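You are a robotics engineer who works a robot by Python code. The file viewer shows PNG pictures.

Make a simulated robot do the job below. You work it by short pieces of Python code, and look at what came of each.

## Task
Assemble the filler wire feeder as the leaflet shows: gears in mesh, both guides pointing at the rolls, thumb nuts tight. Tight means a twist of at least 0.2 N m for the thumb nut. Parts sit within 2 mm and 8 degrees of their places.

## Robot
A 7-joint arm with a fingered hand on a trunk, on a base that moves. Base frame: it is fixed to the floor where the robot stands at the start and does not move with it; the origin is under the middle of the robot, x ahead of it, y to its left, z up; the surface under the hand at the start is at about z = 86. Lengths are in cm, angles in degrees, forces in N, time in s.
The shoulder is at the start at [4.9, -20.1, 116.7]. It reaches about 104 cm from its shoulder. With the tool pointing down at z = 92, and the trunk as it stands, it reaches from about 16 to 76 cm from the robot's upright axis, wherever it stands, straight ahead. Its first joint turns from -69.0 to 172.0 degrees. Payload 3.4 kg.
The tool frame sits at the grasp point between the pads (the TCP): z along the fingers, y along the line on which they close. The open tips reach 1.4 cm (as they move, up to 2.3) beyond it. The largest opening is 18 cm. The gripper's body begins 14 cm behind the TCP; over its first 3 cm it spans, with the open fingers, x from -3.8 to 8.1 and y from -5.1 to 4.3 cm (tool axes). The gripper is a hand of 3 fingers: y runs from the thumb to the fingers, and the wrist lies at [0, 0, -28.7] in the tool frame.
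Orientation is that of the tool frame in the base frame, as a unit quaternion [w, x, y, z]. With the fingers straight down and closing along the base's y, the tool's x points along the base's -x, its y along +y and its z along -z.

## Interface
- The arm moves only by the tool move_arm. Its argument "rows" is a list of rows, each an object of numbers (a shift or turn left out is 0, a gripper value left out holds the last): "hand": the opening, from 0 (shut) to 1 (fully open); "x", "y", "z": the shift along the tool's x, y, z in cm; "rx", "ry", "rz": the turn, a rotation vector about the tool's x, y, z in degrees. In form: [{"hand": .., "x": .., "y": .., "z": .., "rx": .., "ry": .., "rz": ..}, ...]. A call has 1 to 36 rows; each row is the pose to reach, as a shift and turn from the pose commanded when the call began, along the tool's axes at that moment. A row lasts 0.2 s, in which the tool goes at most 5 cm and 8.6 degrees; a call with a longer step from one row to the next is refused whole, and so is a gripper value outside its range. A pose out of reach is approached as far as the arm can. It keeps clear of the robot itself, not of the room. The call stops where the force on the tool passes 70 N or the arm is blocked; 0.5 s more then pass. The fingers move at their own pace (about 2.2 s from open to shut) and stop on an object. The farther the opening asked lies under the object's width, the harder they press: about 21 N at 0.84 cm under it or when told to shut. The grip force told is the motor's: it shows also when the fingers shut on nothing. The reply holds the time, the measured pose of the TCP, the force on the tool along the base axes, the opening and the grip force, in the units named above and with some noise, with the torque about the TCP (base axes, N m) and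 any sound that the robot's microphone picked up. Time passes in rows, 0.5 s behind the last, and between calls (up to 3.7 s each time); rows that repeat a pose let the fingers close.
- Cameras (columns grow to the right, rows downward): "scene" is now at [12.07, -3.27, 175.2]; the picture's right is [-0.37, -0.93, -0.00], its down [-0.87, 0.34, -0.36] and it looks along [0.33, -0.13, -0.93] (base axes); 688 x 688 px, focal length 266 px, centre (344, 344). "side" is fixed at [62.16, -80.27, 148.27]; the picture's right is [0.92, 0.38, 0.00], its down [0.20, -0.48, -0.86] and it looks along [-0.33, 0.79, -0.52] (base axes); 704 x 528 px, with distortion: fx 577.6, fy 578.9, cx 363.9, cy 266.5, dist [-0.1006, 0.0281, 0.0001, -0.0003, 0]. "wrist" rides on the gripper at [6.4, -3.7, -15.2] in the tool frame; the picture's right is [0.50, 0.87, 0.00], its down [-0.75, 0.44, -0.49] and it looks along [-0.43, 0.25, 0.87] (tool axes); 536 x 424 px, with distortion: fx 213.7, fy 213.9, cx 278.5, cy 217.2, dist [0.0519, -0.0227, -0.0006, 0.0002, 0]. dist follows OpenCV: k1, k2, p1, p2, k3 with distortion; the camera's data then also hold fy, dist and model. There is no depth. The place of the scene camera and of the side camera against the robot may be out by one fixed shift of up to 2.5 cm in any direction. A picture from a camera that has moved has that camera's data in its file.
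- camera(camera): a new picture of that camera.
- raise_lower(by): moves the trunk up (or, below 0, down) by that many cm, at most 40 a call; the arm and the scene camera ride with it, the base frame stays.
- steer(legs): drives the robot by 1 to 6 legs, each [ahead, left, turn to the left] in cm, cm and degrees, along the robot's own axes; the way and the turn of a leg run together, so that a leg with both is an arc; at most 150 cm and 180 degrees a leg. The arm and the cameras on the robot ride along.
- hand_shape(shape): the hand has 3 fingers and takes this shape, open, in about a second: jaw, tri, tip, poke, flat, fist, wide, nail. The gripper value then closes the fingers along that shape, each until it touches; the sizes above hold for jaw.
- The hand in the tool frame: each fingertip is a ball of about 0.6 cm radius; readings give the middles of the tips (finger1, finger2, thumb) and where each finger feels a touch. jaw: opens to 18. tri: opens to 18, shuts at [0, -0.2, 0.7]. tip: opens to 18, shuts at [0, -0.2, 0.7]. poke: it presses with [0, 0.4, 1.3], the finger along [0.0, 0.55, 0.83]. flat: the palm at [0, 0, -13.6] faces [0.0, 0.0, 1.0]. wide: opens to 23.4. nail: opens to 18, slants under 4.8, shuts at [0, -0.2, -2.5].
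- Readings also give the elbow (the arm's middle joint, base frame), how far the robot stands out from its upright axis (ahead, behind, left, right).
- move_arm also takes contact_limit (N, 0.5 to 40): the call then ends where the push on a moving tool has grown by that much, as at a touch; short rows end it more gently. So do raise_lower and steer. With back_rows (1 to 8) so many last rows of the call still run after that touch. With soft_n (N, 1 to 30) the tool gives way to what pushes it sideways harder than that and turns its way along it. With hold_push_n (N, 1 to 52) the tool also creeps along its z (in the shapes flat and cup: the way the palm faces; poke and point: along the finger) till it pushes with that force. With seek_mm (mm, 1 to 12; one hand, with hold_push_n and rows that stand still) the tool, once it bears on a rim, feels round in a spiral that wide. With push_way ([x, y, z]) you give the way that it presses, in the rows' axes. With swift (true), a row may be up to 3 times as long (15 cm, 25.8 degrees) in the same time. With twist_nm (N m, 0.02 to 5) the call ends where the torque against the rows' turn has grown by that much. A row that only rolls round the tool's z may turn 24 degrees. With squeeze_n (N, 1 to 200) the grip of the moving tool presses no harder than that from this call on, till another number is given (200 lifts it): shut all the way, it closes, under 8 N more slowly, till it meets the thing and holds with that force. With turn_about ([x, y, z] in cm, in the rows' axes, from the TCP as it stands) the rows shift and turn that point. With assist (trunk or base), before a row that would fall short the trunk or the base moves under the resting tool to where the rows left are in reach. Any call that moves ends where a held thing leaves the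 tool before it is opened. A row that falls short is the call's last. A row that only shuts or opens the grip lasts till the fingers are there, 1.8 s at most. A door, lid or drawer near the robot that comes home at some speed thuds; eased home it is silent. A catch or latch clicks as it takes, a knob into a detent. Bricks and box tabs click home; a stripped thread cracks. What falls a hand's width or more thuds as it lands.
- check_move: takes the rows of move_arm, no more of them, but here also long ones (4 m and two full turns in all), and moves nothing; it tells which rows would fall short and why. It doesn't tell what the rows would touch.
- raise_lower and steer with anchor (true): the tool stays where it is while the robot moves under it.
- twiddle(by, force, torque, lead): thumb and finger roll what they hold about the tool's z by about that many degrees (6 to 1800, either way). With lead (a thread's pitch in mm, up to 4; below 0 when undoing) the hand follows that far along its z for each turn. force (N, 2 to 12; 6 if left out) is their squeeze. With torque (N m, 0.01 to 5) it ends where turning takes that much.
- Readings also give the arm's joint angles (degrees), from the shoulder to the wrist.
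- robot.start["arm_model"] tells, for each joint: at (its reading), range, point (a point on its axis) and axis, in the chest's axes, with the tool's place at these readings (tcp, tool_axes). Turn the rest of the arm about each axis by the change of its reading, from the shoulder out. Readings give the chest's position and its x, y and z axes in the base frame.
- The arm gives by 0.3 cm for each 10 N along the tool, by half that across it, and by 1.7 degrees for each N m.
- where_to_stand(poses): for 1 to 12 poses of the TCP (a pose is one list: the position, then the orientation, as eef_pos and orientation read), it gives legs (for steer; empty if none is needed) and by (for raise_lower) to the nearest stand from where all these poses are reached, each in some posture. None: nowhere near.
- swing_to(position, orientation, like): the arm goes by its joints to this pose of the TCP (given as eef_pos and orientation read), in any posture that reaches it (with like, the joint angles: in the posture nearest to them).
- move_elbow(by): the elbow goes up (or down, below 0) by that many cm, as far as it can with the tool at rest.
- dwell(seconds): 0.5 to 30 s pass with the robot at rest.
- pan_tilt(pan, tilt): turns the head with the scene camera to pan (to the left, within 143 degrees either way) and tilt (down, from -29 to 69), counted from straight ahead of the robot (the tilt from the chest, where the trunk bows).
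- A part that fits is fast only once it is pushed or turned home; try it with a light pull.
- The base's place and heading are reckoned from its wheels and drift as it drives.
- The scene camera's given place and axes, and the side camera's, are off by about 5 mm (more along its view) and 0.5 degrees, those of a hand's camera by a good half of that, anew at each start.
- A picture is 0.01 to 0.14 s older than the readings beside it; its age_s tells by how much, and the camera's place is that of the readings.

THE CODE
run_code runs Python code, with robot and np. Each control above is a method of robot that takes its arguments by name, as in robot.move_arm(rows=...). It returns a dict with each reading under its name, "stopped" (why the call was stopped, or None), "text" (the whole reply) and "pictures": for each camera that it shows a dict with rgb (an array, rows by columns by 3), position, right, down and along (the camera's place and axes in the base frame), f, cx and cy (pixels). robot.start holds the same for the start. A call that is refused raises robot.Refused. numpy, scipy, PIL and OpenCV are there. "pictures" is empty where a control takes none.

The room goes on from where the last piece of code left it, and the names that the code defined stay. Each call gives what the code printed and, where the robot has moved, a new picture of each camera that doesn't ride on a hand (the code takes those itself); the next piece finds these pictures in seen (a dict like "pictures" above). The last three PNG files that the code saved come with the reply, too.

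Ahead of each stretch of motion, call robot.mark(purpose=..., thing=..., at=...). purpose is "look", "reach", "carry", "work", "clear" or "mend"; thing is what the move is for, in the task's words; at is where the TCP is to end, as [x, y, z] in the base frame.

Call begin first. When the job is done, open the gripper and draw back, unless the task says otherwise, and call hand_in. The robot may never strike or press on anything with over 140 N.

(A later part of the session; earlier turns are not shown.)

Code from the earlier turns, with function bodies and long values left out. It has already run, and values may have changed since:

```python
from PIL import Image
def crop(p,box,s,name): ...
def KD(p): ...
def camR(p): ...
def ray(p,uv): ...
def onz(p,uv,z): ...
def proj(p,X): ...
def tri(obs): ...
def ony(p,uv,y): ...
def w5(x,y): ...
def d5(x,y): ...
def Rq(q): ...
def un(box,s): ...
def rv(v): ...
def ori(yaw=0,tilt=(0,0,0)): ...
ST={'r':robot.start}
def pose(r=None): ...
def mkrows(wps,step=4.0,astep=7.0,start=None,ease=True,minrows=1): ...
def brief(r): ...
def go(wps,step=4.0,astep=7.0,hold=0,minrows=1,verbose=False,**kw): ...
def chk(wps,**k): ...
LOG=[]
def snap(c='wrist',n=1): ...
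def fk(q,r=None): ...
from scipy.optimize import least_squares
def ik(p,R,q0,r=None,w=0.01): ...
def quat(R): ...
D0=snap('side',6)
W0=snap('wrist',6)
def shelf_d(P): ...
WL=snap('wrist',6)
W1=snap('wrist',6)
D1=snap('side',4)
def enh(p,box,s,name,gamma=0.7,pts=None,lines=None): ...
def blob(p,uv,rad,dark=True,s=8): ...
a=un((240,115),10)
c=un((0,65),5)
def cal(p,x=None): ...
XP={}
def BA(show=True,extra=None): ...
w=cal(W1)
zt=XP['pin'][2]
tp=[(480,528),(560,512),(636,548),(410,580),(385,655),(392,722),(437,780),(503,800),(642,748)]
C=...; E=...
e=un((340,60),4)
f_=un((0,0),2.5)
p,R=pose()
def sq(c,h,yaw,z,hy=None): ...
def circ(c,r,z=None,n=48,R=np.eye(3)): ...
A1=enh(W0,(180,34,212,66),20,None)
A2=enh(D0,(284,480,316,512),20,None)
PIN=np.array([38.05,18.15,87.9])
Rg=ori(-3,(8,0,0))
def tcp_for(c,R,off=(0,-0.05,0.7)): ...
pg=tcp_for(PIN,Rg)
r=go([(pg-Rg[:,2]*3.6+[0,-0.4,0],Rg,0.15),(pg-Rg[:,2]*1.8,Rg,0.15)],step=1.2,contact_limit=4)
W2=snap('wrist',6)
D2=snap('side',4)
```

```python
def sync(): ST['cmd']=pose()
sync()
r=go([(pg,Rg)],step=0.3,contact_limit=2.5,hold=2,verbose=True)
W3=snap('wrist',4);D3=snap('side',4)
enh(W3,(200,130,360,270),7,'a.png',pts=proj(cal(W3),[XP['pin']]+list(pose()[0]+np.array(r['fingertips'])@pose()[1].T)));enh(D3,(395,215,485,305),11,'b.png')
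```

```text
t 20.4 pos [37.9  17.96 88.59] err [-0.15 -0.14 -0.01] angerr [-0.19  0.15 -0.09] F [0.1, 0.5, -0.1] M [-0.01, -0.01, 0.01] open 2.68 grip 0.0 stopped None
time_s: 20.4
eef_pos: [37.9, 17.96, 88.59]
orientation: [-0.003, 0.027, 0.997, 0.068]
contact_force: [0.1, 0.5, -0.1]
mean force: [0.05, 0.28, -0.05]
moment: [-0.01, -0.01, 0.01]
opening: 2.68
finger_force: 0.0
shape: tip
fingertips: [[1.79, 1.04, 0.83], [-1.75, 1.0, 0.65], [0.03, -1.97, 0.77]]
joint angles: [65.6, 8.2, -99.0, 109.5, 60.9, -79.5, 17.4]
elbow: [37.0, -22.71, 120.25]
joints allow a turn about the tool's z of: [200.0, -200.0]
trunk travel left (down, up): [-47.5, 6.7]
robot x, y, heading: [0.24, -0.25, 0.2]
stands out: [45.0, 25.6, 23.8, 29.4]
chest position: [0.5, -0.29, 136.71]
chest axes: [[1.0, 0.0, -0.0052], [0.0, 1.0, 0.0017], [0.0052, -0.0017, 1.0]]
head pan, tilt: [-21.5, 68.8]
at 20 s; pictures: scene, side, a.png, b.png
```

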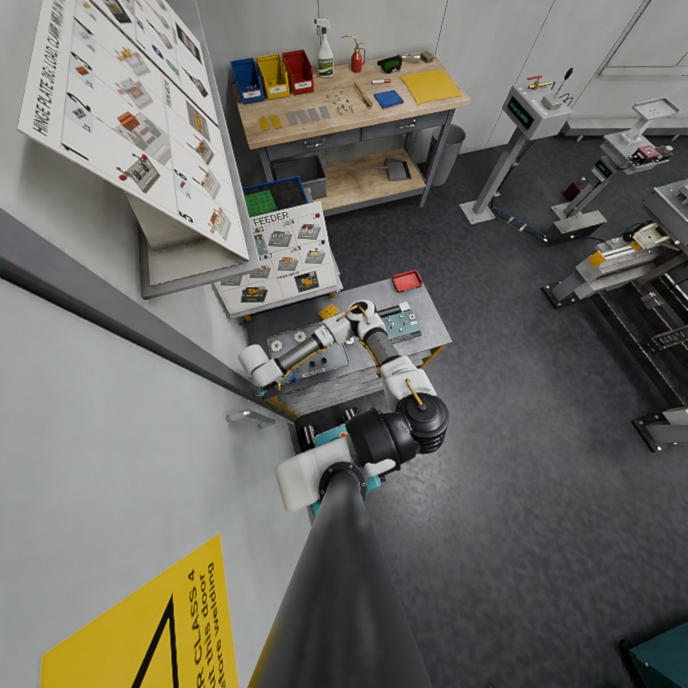

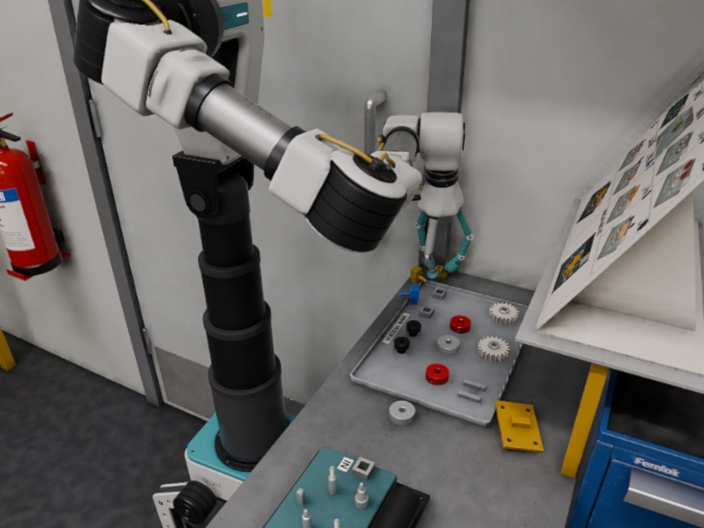

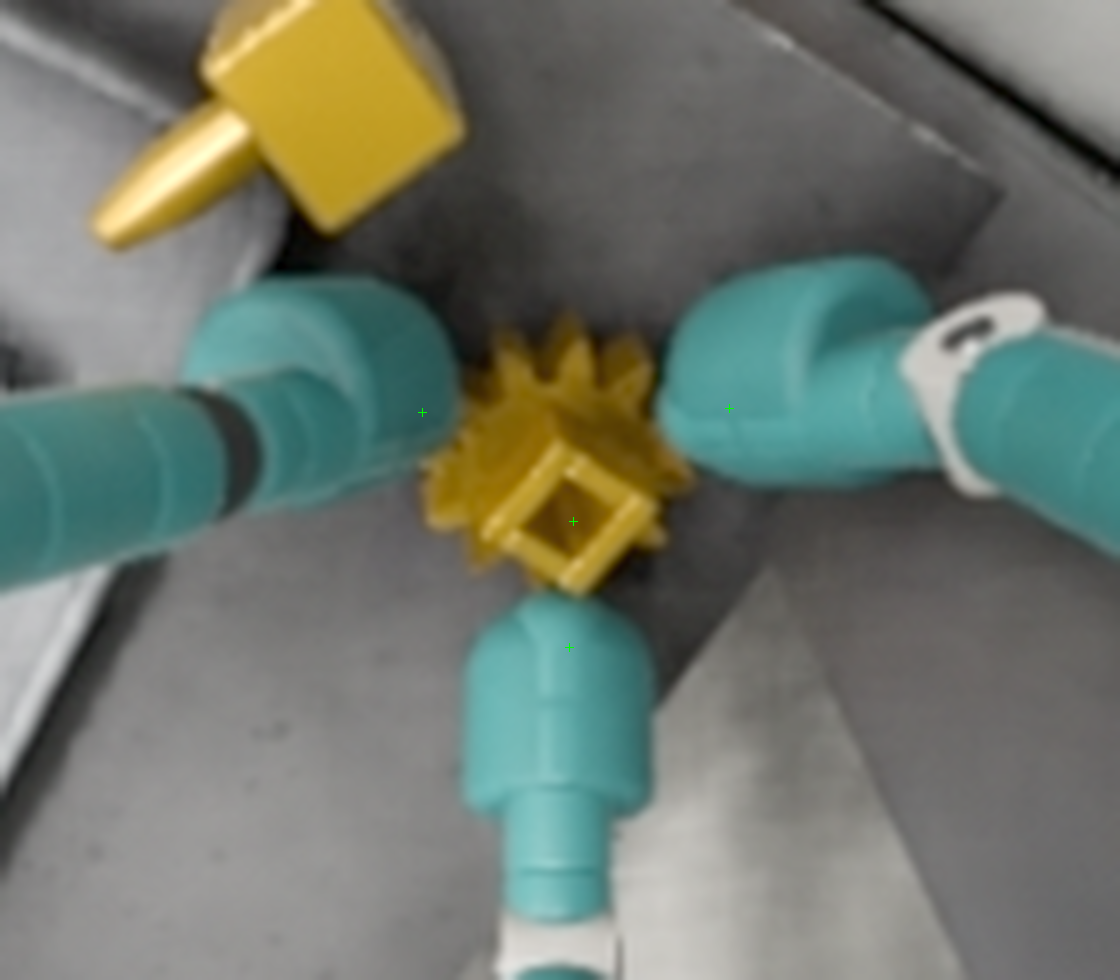

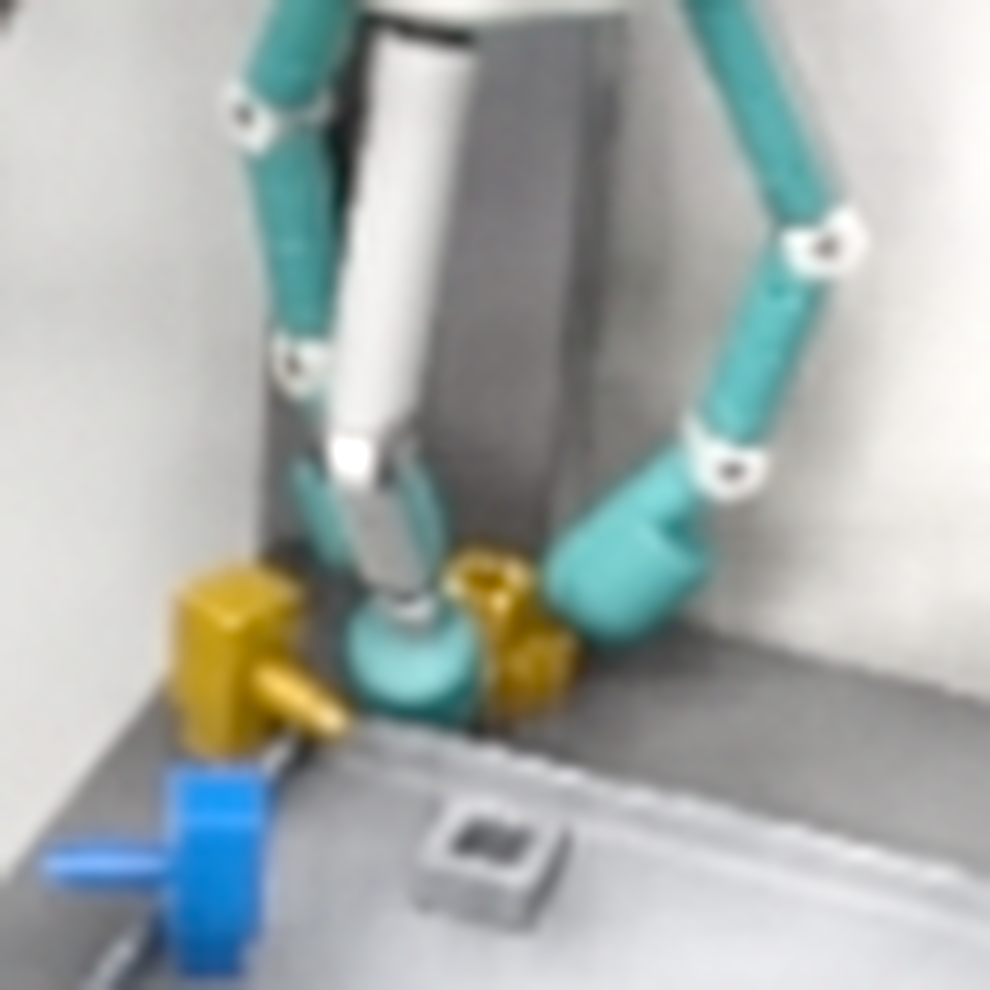

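```python
def snap(c='wrist',n=1):
    ps=[robot.camera(camera=c)['pictures'][c] for i in range(n)]
    p=dict(ps[-1]); p['rgb']=np.mean([q['rgb'] for q in ps],0).round().astype(np.uint8)
    for k in ('position','right','down','along'): p[k]=np.mean([q[k] for q in ps],0)
    p['sd']=np.std([q['position'] for q in ps],0)
    p['tool']=pose(); p['cam']=c; p['tips']=ST['r'].get('fingertips'); LOG.append(p); return p
for q in (W0,WL,W1,W2,W3):
    p,R=q['tool']; print(R.T@(q['position']-p),(R.T@camR(q)).round(4).T.tolist())
t=snap('wrist',5);print(t['sd'],t['position']-W3['position'])
ST['cmd']=(np.array([37.9,17.96,88.6]),Rg)
def grip(h=0.0,n=1,**kw):
    r=robot.move_arm(rows=[{'hand':h}]*n,**kw); ST['r']=r; ST['hand']=h; brief(r); print(r['fingertips'],[l for l in r['text'].split('\n') if 'touch' in l or 'sound' in l or 'feel' in l]); return r
r=go([(pg+[0,0,-0.05],Rg)],step=0.3)
r=grip(0,2,squeeze_n=12); print(r['text'])
W4=snap('wrist',5);D4=snap('side',4)
enh(W4,(200,130,360,270),7,'a.png',pts=proj(cal(W4),[XP['pin']]+list(pose()[0]+np.array(r['fingertips'])@pose()[1].T)));enh(D4,(395,215,485,305),11,'b.png')
```

```text
[  6.35  -3.65 -15.05] [[0.4997, 0.8662, -0.0007], [-0.7543, 0.4347, -0.4919], [-0.4258, 0.2463, 0.8706]]
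[  6.32  -3.66 -15.16] [[0.5024, 0.8646, 0.0014], [-0.7519, 0.4377, -0.4929], [-0.4268, 0.2466, 0.8701]]
[  6.34  -3.69 -15.11] [[0.5013, 0.8653, 0.001], [-0.7534, 0.437, -0.4913], [-0.4255, 0.2456, 0.871]]
[  6.43  -3.71 -15.08] [[0.4993, 0.8665, 0.0018], [-0.7539, 0.4355, -0.4919], [-0.427, 0.2442, 0.8707]]
[  6.31  -3.87 -15.2 ] [[0.4985, 0.8669, -0.0018], [-0.754, 0.4325, -0.4944], [-0.4278, 0.2478, 0.8692]]
[0. 0. 0.] [0. 0. 0.]
t 21.2 pos [38.02 18.02 88.68] err [-0.03 -0.08  0.13] angerr [-0.08  0.14 -0.09] F [0.5, -0.4, -0.2] M [-0.02, -0.01, 0.0] open 2.68 grip 0.0 stopped None
t 22.8 pos [38.04 18.03 88.67] err [-0.01 -0.07  0.12] angerr [-0.19  0.15 -0.21] F [-0.3, -0.3, 0.5] M [-0.02, -0.01, 0.0] open 1.24 grip 12.3 stopped None
[[1.18, 0.51, 0.69], [-1.1, 0.54, 0.67], [-0.02, -0.67, 0.51]] ['touch: [[0.73, 0.54, 0.73], [-0.83, 0.53, 0.66], [0.03, -0.34, 0.64]]']
time_s: 22.8
eef_pos: [38.04, 18.03, 88.67]
orientation: [-0.003, 0.028, 0.997, 0.068]
contact_force: [-0.3, -0.3, 0.5]
mean force: [0.04, -0.02, 0.05]
moment: [-0.02, -0.01, 0.0]
opening: 1.24
finger_force: 12.3
shape: tip
fingertips: [[1.18, 0.51, 0.69], [-1.1, 0.54, 0.67], [-0.02, -0.67, 0.51]]
touch: [[0.73, 0.54, 0.73], [-0.83, 0.53, 0.66], [0.03, -0.34, 0.64]]
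joint angles: [65.6, 8.0, -98.9, 109.1, 61.0, -79.5, 17.2]
elbow: [37.01, -22.49, 120.15]
joints allow a turn about the tool's z of: [200.0, -200.0]
trunk travel left (down, up): [-47.5, 6.7]
robot x, y, heading: [0.24, -0.25, 0.2]
stands out: [45.0, 25.6, 23.8, 29.2]
chest position: [0.5, -0.29, 136.71]
chest axes: [[1.0, 0.0, -0.0053], [0.0, 1.0, 0.0017], [0.0053, -0.0017, 1.0]]
head pan, tilt: [-21.5, 68.8]
at 23 s; pictures: scene, side, a.png, b.png
```

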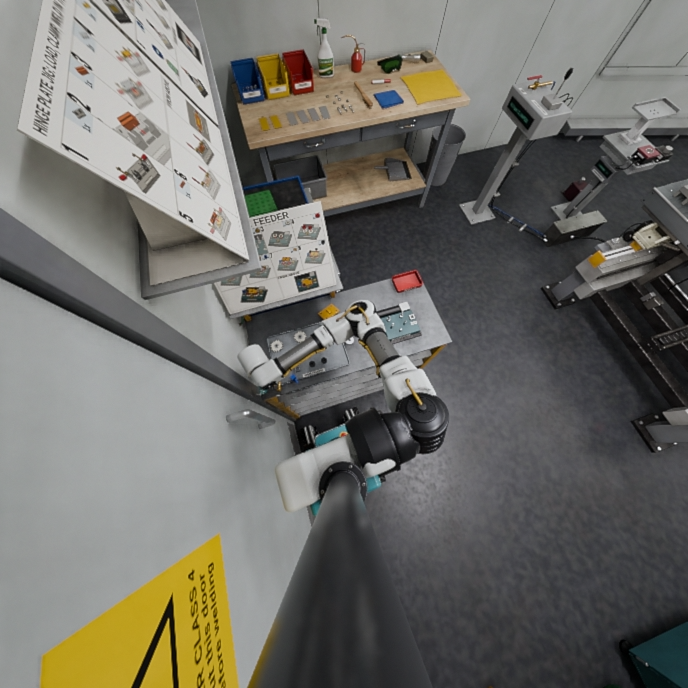

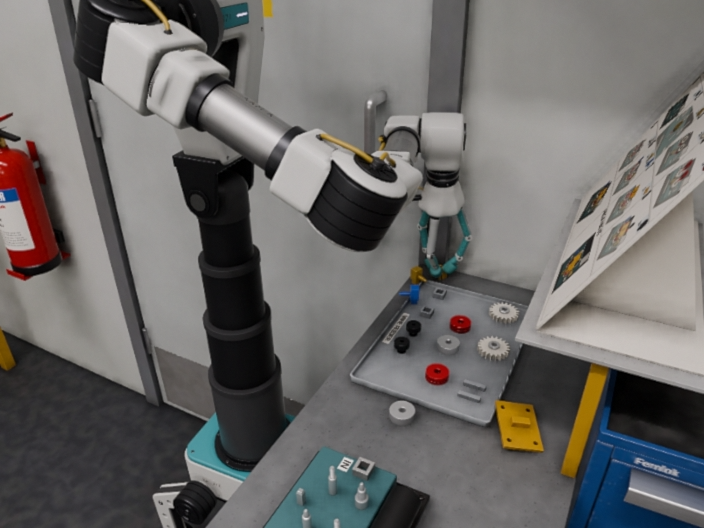

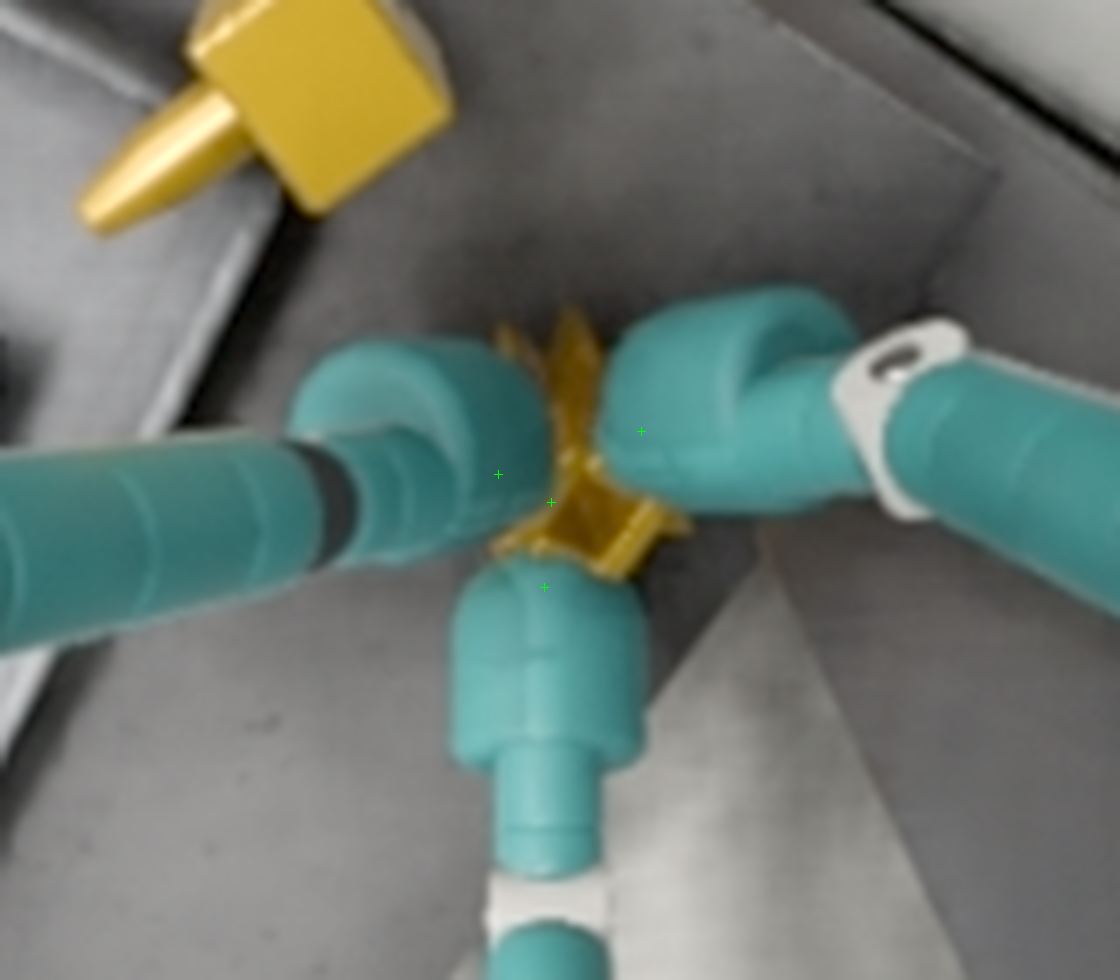

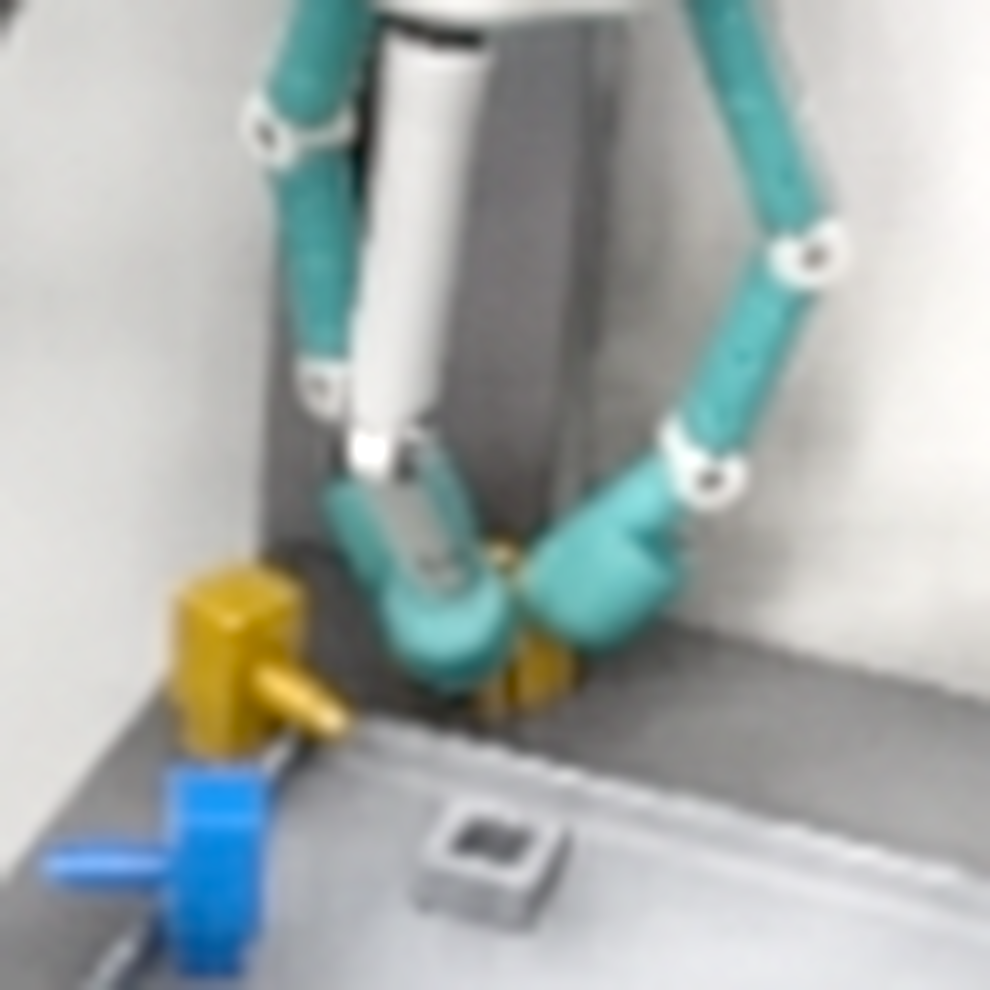

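```python
def pinion_lines(c,R):
    # c: centre of bottom face, R: orientation (x along a hub face normal)
    L=[]
    for h,z in ((0.7,2.0),(0.38,2.0),(0.7,1.0)): L.append(sq([0,0],h,0,z))
    t=[]
    for k in range(12):
        for da,rr in ((-10,1.2),(-2.5,1.74),(2.5,1.74),(10,1.2)): t.append([rr*np.cos(np.radians(30*k+da)),rr*np.sin(np.radians(30*k+da))])
    t=np.array(t+t[:1]); L.append(np.c_[t,np.ones(len(t))]); L.append(np.c_[t,np.zeros(len(t))])
    return [c+l@R.T for l in L]
c0=np.array([38.05,18.15,86.1]);Rp=rv([0,0,-11.5])
box=(255,165,310,220)
A=enh(W3,box,12,None,lines=[proj(cal(W3),l) for l in pinion_lines(c0,Rp)[:4]]);B=enh(W4,box,12,None)
A2=enh(W3,box,12,None);B2=enh(W4,box,12,None,lines=[proj(cal(W4),l) for l in pinion_lines(c0,Rp)[:4]])
Image.fromarray(np.vstack([np.hstack([A2,B]),np.hstack([A,B2])])).save('a.png')
box=(424,256,456,288)
Image.fromarray(np.hstack([enh(q,box,14,None) for q in (D1,D3,D4)])).save('b.png')
```

```text
at 23 s; pictures: a.png, b.png
```

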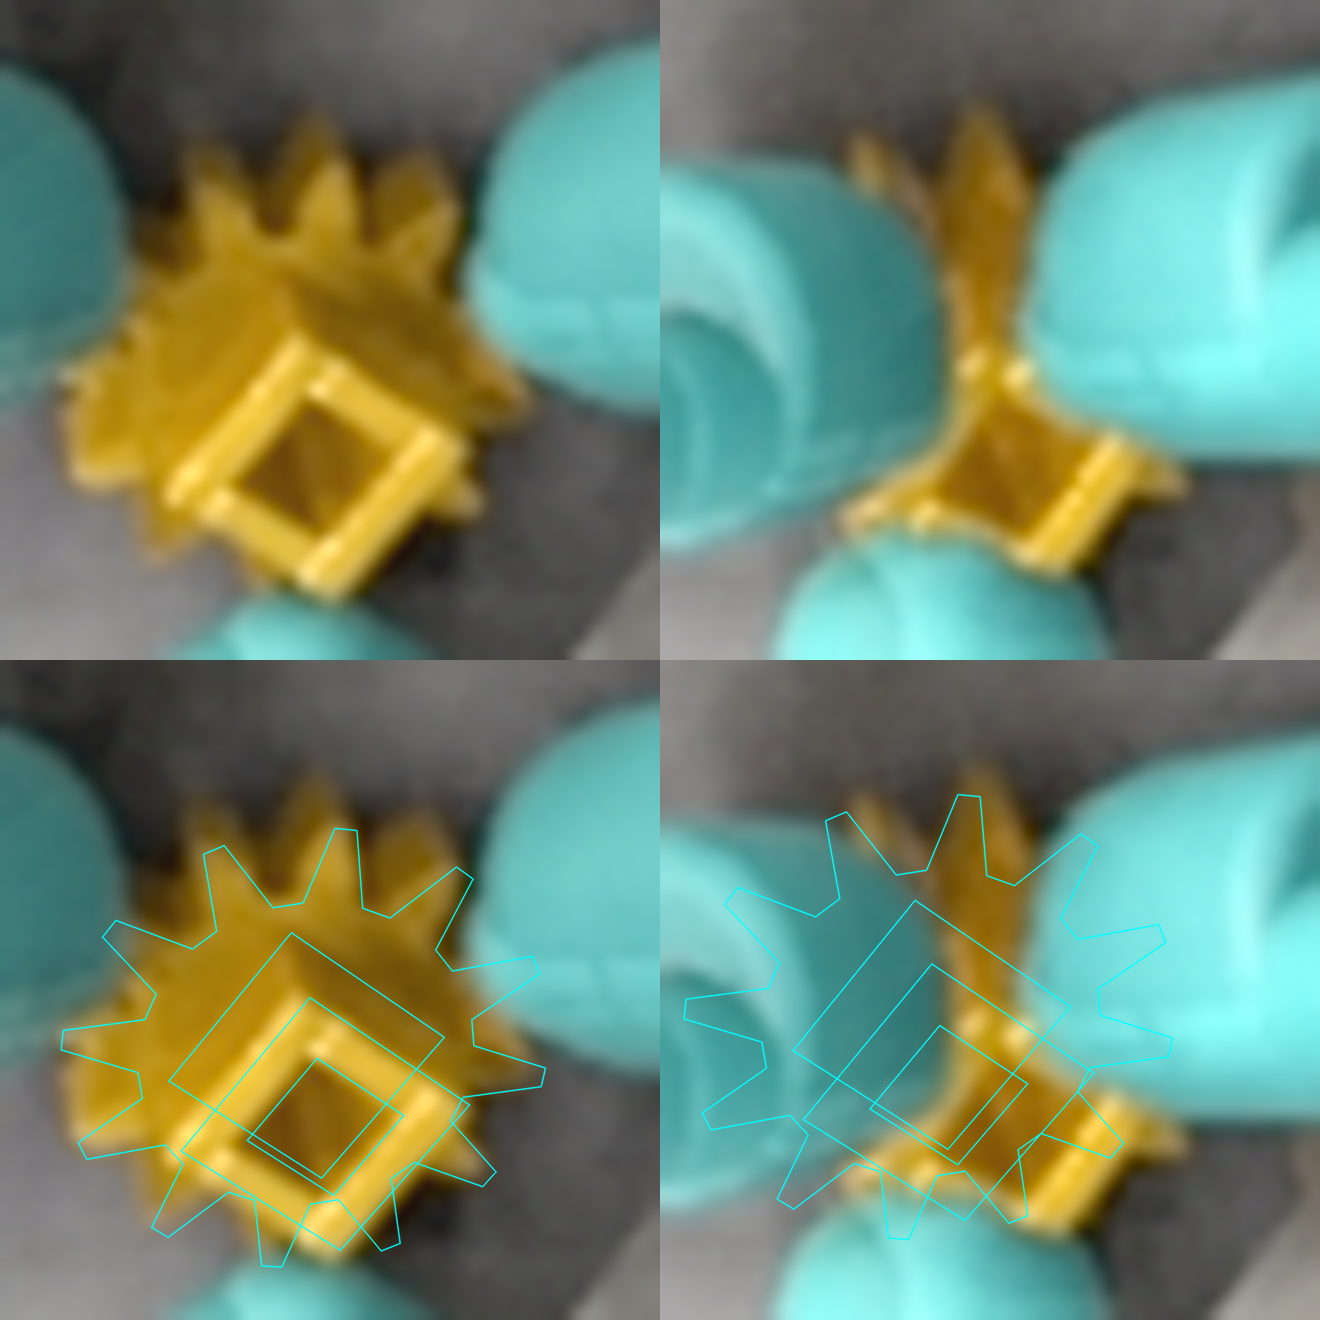

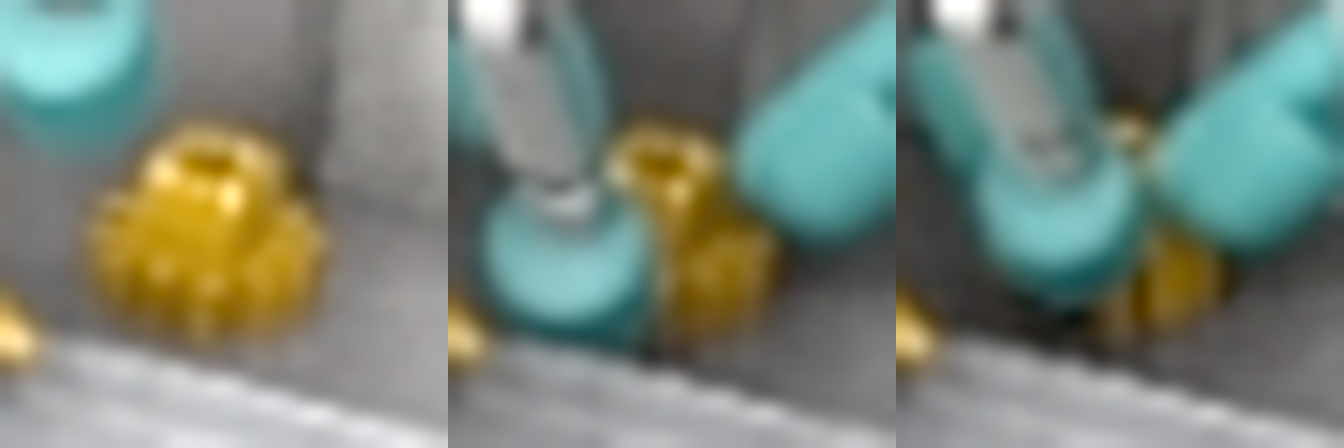

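```python
w=cal(W0); g=un((180,34),20)
C=np.array([onz(w,g(*u),89.55) for u in [(483,328),(437,457)]]); print(C,np.linalg.norm(C[1]-C[0]),np.degrees(np.arctan2(*(C[1]-C[0])[1::-1]))%90-90)
C=np.array([onz(w,g(*u),92.09) for u in [(262,203),(350,268),(312,365),(222,297)]]); E=np.roll(C,-1,0)-C; print(C.mean(0),np.linalg.norm(E,axis=1),np.degrees(np.arctan2(E[:,1],E[:,0]))%90-90)
d_=cal(D0); g2=un((284,480),20)
C=np.array([onz(d_,g2(u[0]-640,u[1]),89.55) for u in [(905,478),(1020,515),(1085,440)]]); E=np.diff(C,axis=0); print(C,np.linalg.norm(E,axis=1),np.degrees(np.arctan2(E[:,1],E[:,0]))%90-90)
# pinion pose: features in W3 (known pose) -> object points -> PnP in W4
g=un((255,165),12); w3=cal(W3); w4=cal(W4)
F=[((300,342),2.0,(975,362)),((322,390),2.0,(1018,376)),((430,440),2.0,(1118,447)),((328,590),2.0,(1050,565)),((218,507),2.0,(927,513)),((174,492),2.0,(860,515)),((318,115),0.0,(980,103)),((200,135),0.0,(862,133)),((338,168),1.0,(995,180)),((478,510),1.0,(1185,487))]
OP=np.array([onz(w3,g(*u),86.1+z) for u,z,v in F]); UV=np.array([g(v[0]-660,v[1]) for u,z,v in F])
cc=onz(w3,g(316,468),88.1)-[0,0,2]; print(cc)
def f(z): return np.r_[(proj(w4,(OP-cc)@rv(z[3:]).T+cc+z[:3])-UV).ravel()/0.6,(z[2]-0.1)/0.1]
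s=least_squares(f,np.zeros(6),loss='soft_l1'); print(s.x,np.sqrt(np.diag(np.linalg.inv(s.jac.T@s.jac)))); print((s.fun[:-1]*.6).reshape(-1,2).round(1).tolist())
```

```text
[[ 38.43 -42.77  89.55]
 [ 39.21 -42.81  89.55]] 0.7855536177329788 -2.3206093936018277
[ 38.78 -43.07  92.09] [0.55 0.56 0.57 0.55] [-2.75 -4.75 -3.75 -6.81]
[[ 38.28 -43.34  89.55]
 [ 39.04 -43.31  89.55]
 [ 39.15 -42.68  89.55]] [0.76 0.64] [-87.11 -10.47]
[38.08 18.09 86.1 ]
[-0.14  0.45  0.09 -2.29  5.13  8.  ] [0.07 0.06 0.1  1.7  2.26 1.32]
[[0.2, -0.2], [-1.0, 2.1], [0.2, -1.1], [-1.0, 1.6], [-0.8, 0.7], [1.0, -0.2], [0.0, 0.0], [0.1, 0.4], [0.4, -0.8], [0.1, -1.1]]
at 23 s; pictures: none, as the robot has not moved
```

```python
pt,Rt=np.array([38.03,18.03,88.67]),Rg
ST['cmd']=(pt,Rt)
cb=np.array([37.99,18.54,86.19]); Rp=rv([0,0,-3.5])
H={'c':Rt.T@(cb-pt),'R':Rt.T@Rp}
def tool_for(c,Robj,H=None):
    H=H or globals()['H']; R=Robj@H['R'].T; return np.array(c,float)-R@H['c'],R
YB=-4.35
SH=np.array([38.77,-43.08,92.09])
ph,Rh=tool_for(SH+[0,0,1.0],rv([0,0,YB+90])); print(ph)
robot.mark(purpose="carry",thing="brass pinion gear",at=(ph-[0,0,3.5]).round(1).tolist())
r=go([(pt+[0,-0.5,3.5],Rt),(pt+[0.3,-3,8.5],Rt)],step=2.0)
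print(r['fingertips'],r.get('touch'))
wps=[((39,0,100),rv([0,0,20])@Rt),((38.5,-36,100.5),rv([0,0,80])@Rt),(ph+[0,0,2.5],Rh),(ph,Rh)]
chk(wps)
```

```text
[ 39.28 -43.05  95.57]
t 24.7 pos [38.39 15.03 97.16] err [ 0.06 -0.   -0.01] angerr [-0.08  0.05 -0.33] F [0.5, -0.1, -1.1] M [-0.02, 0.02, 0.0] open 1.22 grip 12.3 stopped None
[[1.18, 0.51, 0.69], [-1.11, 0.63, 0.71], [-0.02, -0.67, 0.51]] [[0.81, 0.54, 0.75], [-0.67, 0.58, 0.69], [0.0, -0.31, 0.61]]
17 every row is in reach
fingertips at the last pose, as now bent (base frame): [[38.4, -44.1, 95.0], [38.5, -41.9, 95.0], [39.7, -43.0, 95.0]]
at 25 s; pictures: scene, side
```

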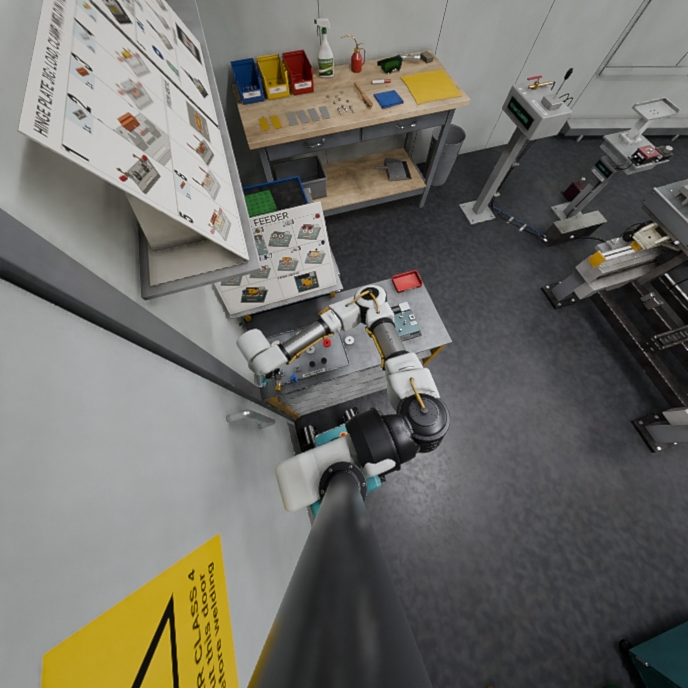

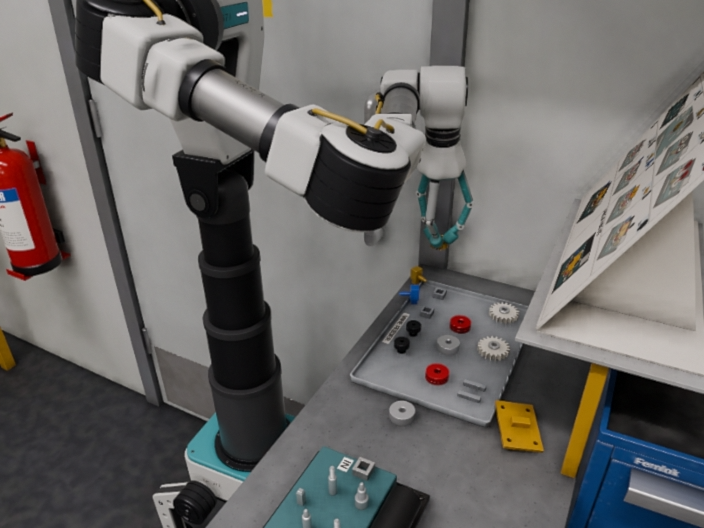

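```python
W5=snap('wrist',4);D5=snap('side',4)
r=go(wps,hold=1,verbose=True)
W6=snap('wrist',6);D6=snap('side',6)
def held(H=None,pose_=None):
    H=H or globals()['H']; p,R=pose_ or pose(); return p+R@H['c'],R@H['R']
c,R=held()
Ls=pinion_lines(c,R)+[sq(SH,0.28,YB,92.09),sq(SH,0.39,YB,91.9),sq(SH,0.39,YB,89.55)]
crop(W6,(0,0,536,424),2.5,'a.png')
box=(265,425,345,515)
Image.fromarray(np.hstack([enh(D6,box,9,None),enh(D6,box,9,None,lines=[proj(cal(D6),l) for l in Ls])])).save('b.png')
box=(245,150,320,230)
Image.fromarray(np.hstack([enh(W6,box,9,None),enh(W6,box,9,None,lines=[proj(cal(W6),l) for l in Ls])])).save('c.png')
```

```text
t 28.9 pos [ 39.21 -42.89  95.52] err [-0.07  0.16 -0.05] angerr [-0.21 -0.05 -0.52] F [-0.5, -0.4, 0.3] M [0.01, 0.0, 0.01] open 1.16 grip 12.1 stopped None
time_s: 28.9
eef_pos: [39.21, -42.89, 95.52]
orientation: [-0.051, -0.678, 0.732, 0.047]
contact_force: [-0.5, -0.4, 0.3]
moment: [0.01, 0.0, 0.01]
opening: 1.16
finger_force: 12.1
shape: tip
fingertips: [[1.07, 0.67, 0.77], [-1.08, 0.77, 0.7], [0.07, -0.63, 0.49]]
touch: [[0.71, 0.66, 0.74], [-0.73, 0.71, 0.7], [-0.02, -0.16, 0.59]]
joint angles: [70.5, 80.9, -88.7, 120.9, 82.8, -82.3, -135.1]
elbow: [10.99, -57.47, 134.33]
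joints allow a turn about the tool's z of: [300.0, -30.0]
trunk travel left (down, up): [-47.5, 6.7]
robot x, y, heading: [0.24, -0.25, 0.2]
stands out: [48.7, 25.6, 23.8, 65.7]
chest position: [0.29, -0.85, 137.21]
chest axes: [[1.0, -0.0001, -0.0041], [0.0001, 1.0, 0.006], [0.0041, -0.006, 1.0]]
head pan, tilt: [-21.5, 68.8]
at 29 s; pictures: scene, side, a.png, b.png, c.png
```

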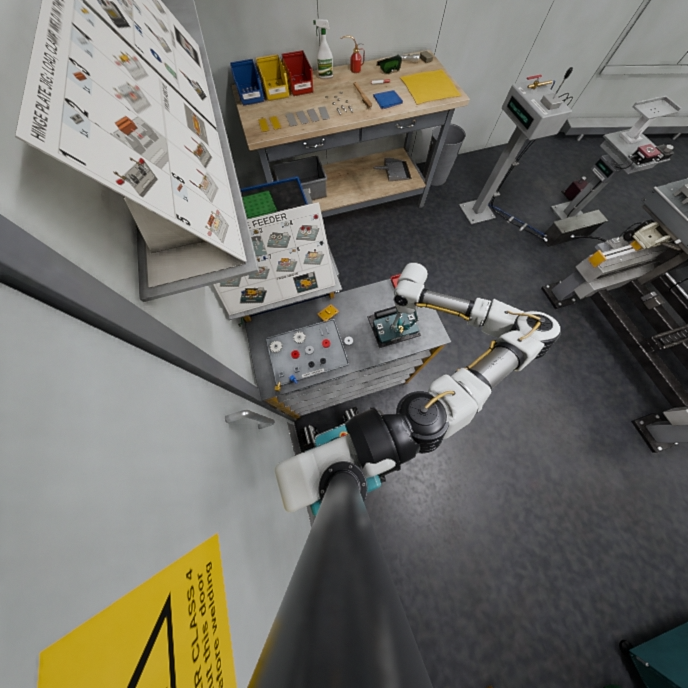

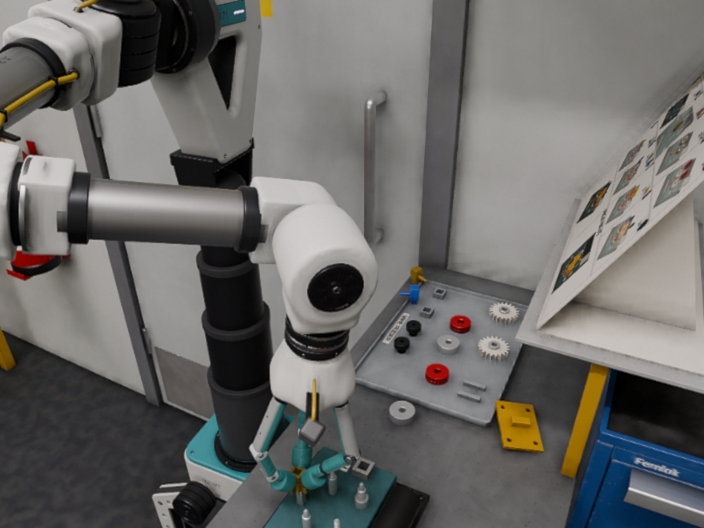

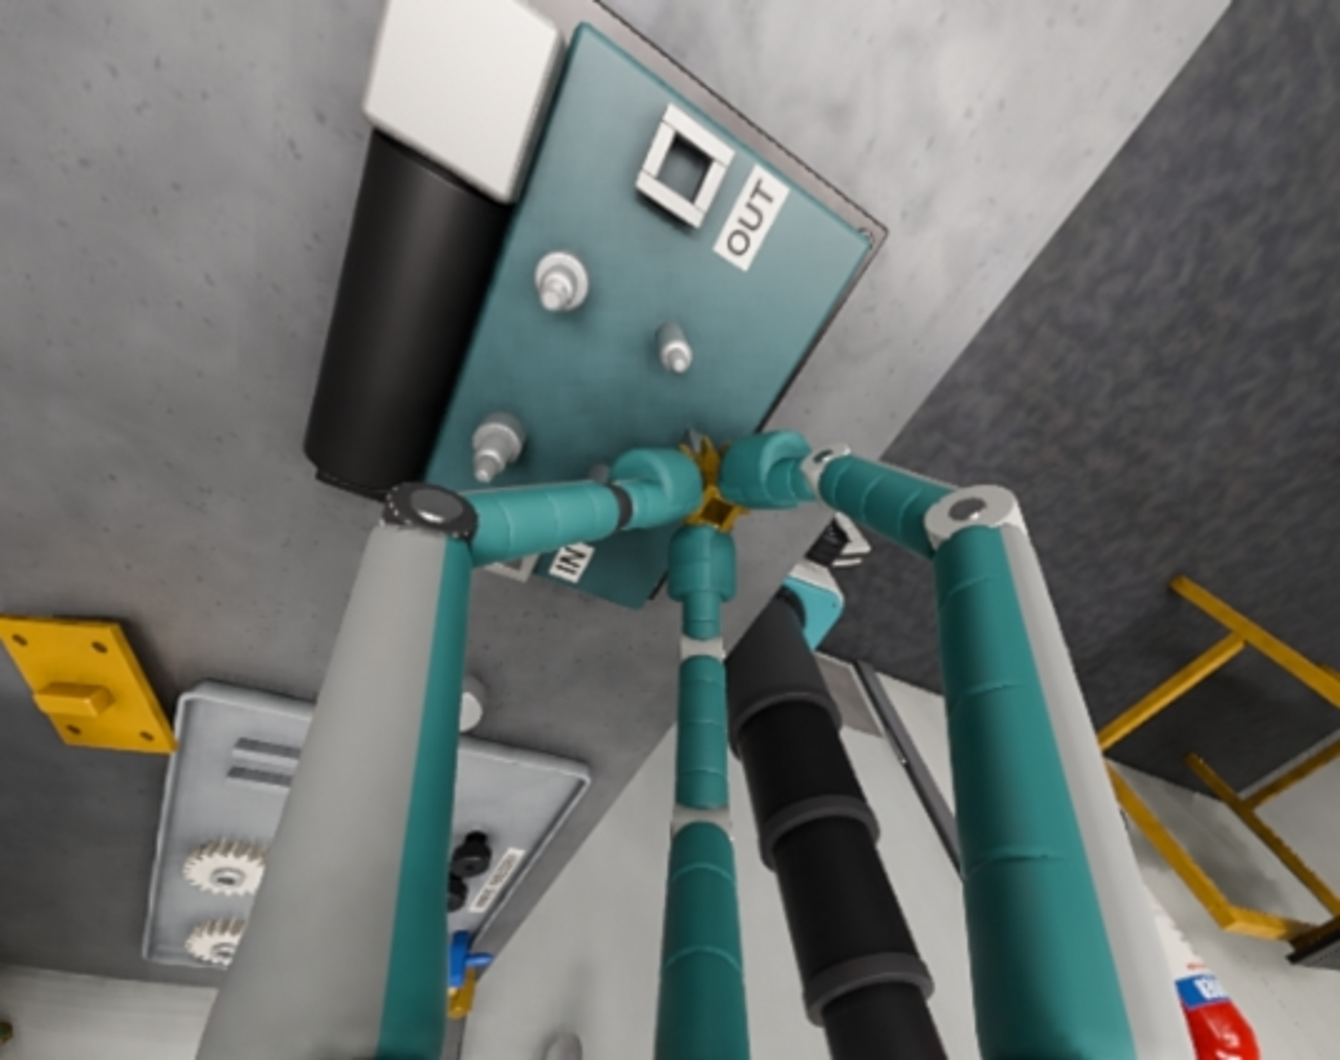

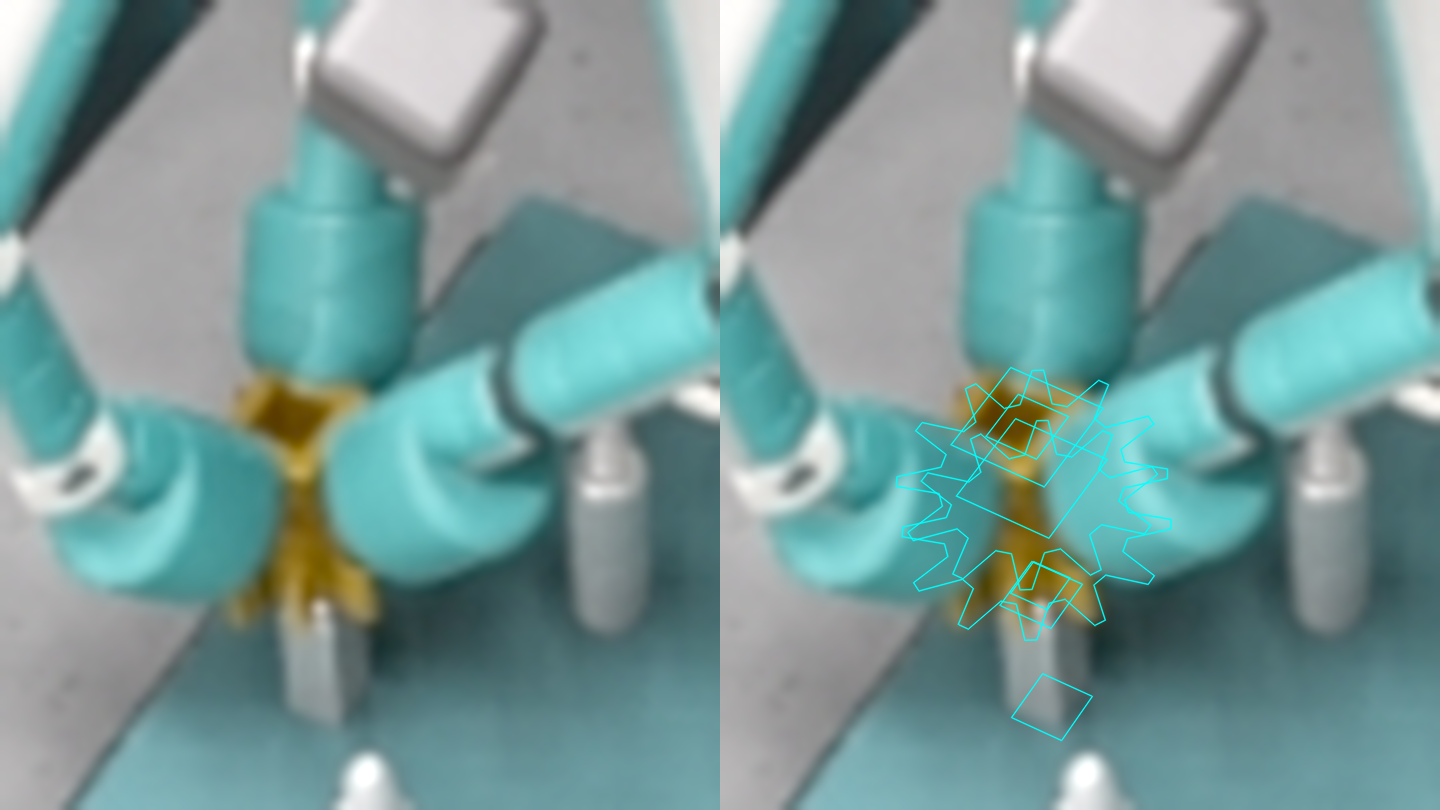

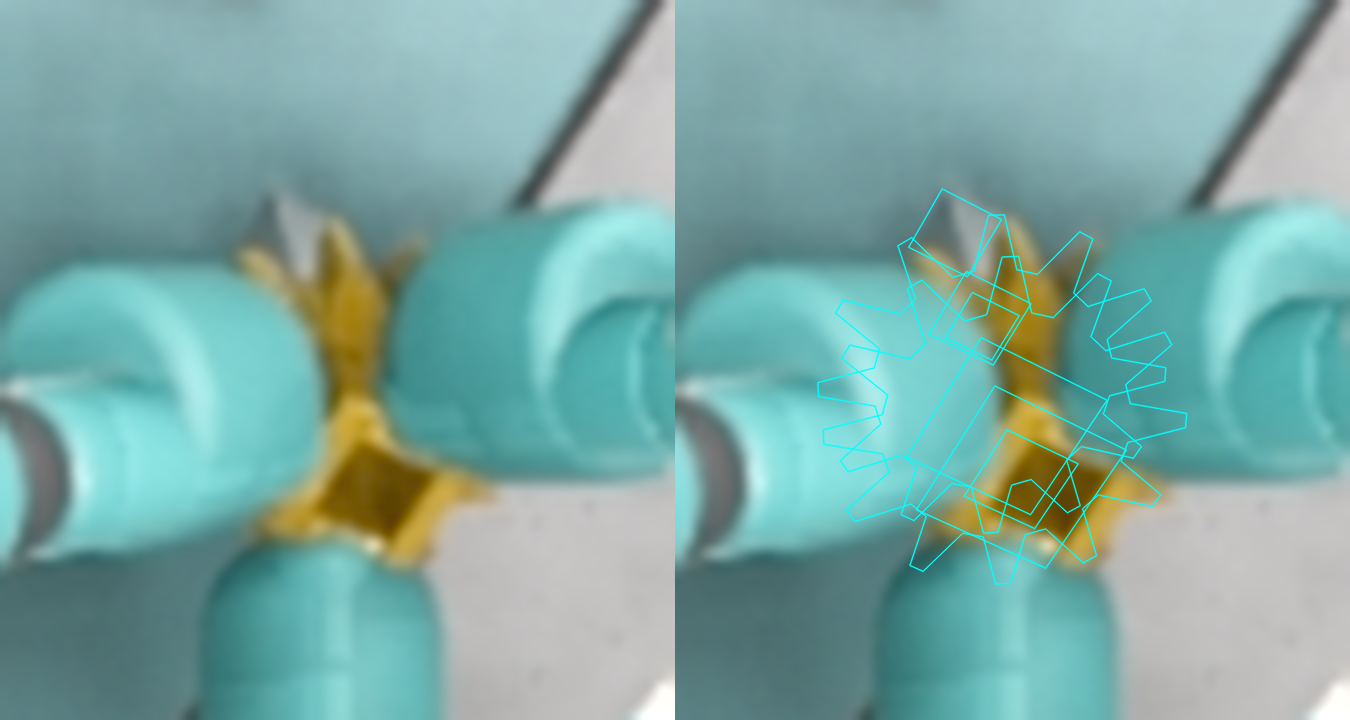

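```python
enh(W6,(180,25,330,200),7,'a.png',gamma=1.0,pts=proj(cal(W6),[XP[k] for k in ('BR_top','FR_top','BL_top')]))
enh(W0,(105,20,250,140),9,'b.png',gamma=1.2,pts=proj(cal(W0),[XP[k] for k in ('BR_top','FR_top','BL_top','FL_top','IN','sq_top')]))
enh(D0,(290,455,380,528),13,'c.png',gamma=1.0,pts=proj(cal(D0),[XP[k] for k in ('BR_top','FR_top','BL_top','FL_top','IN','sq_top')]))
```

```text
at 29 s; pictures: a.png, b.png, c.png
```

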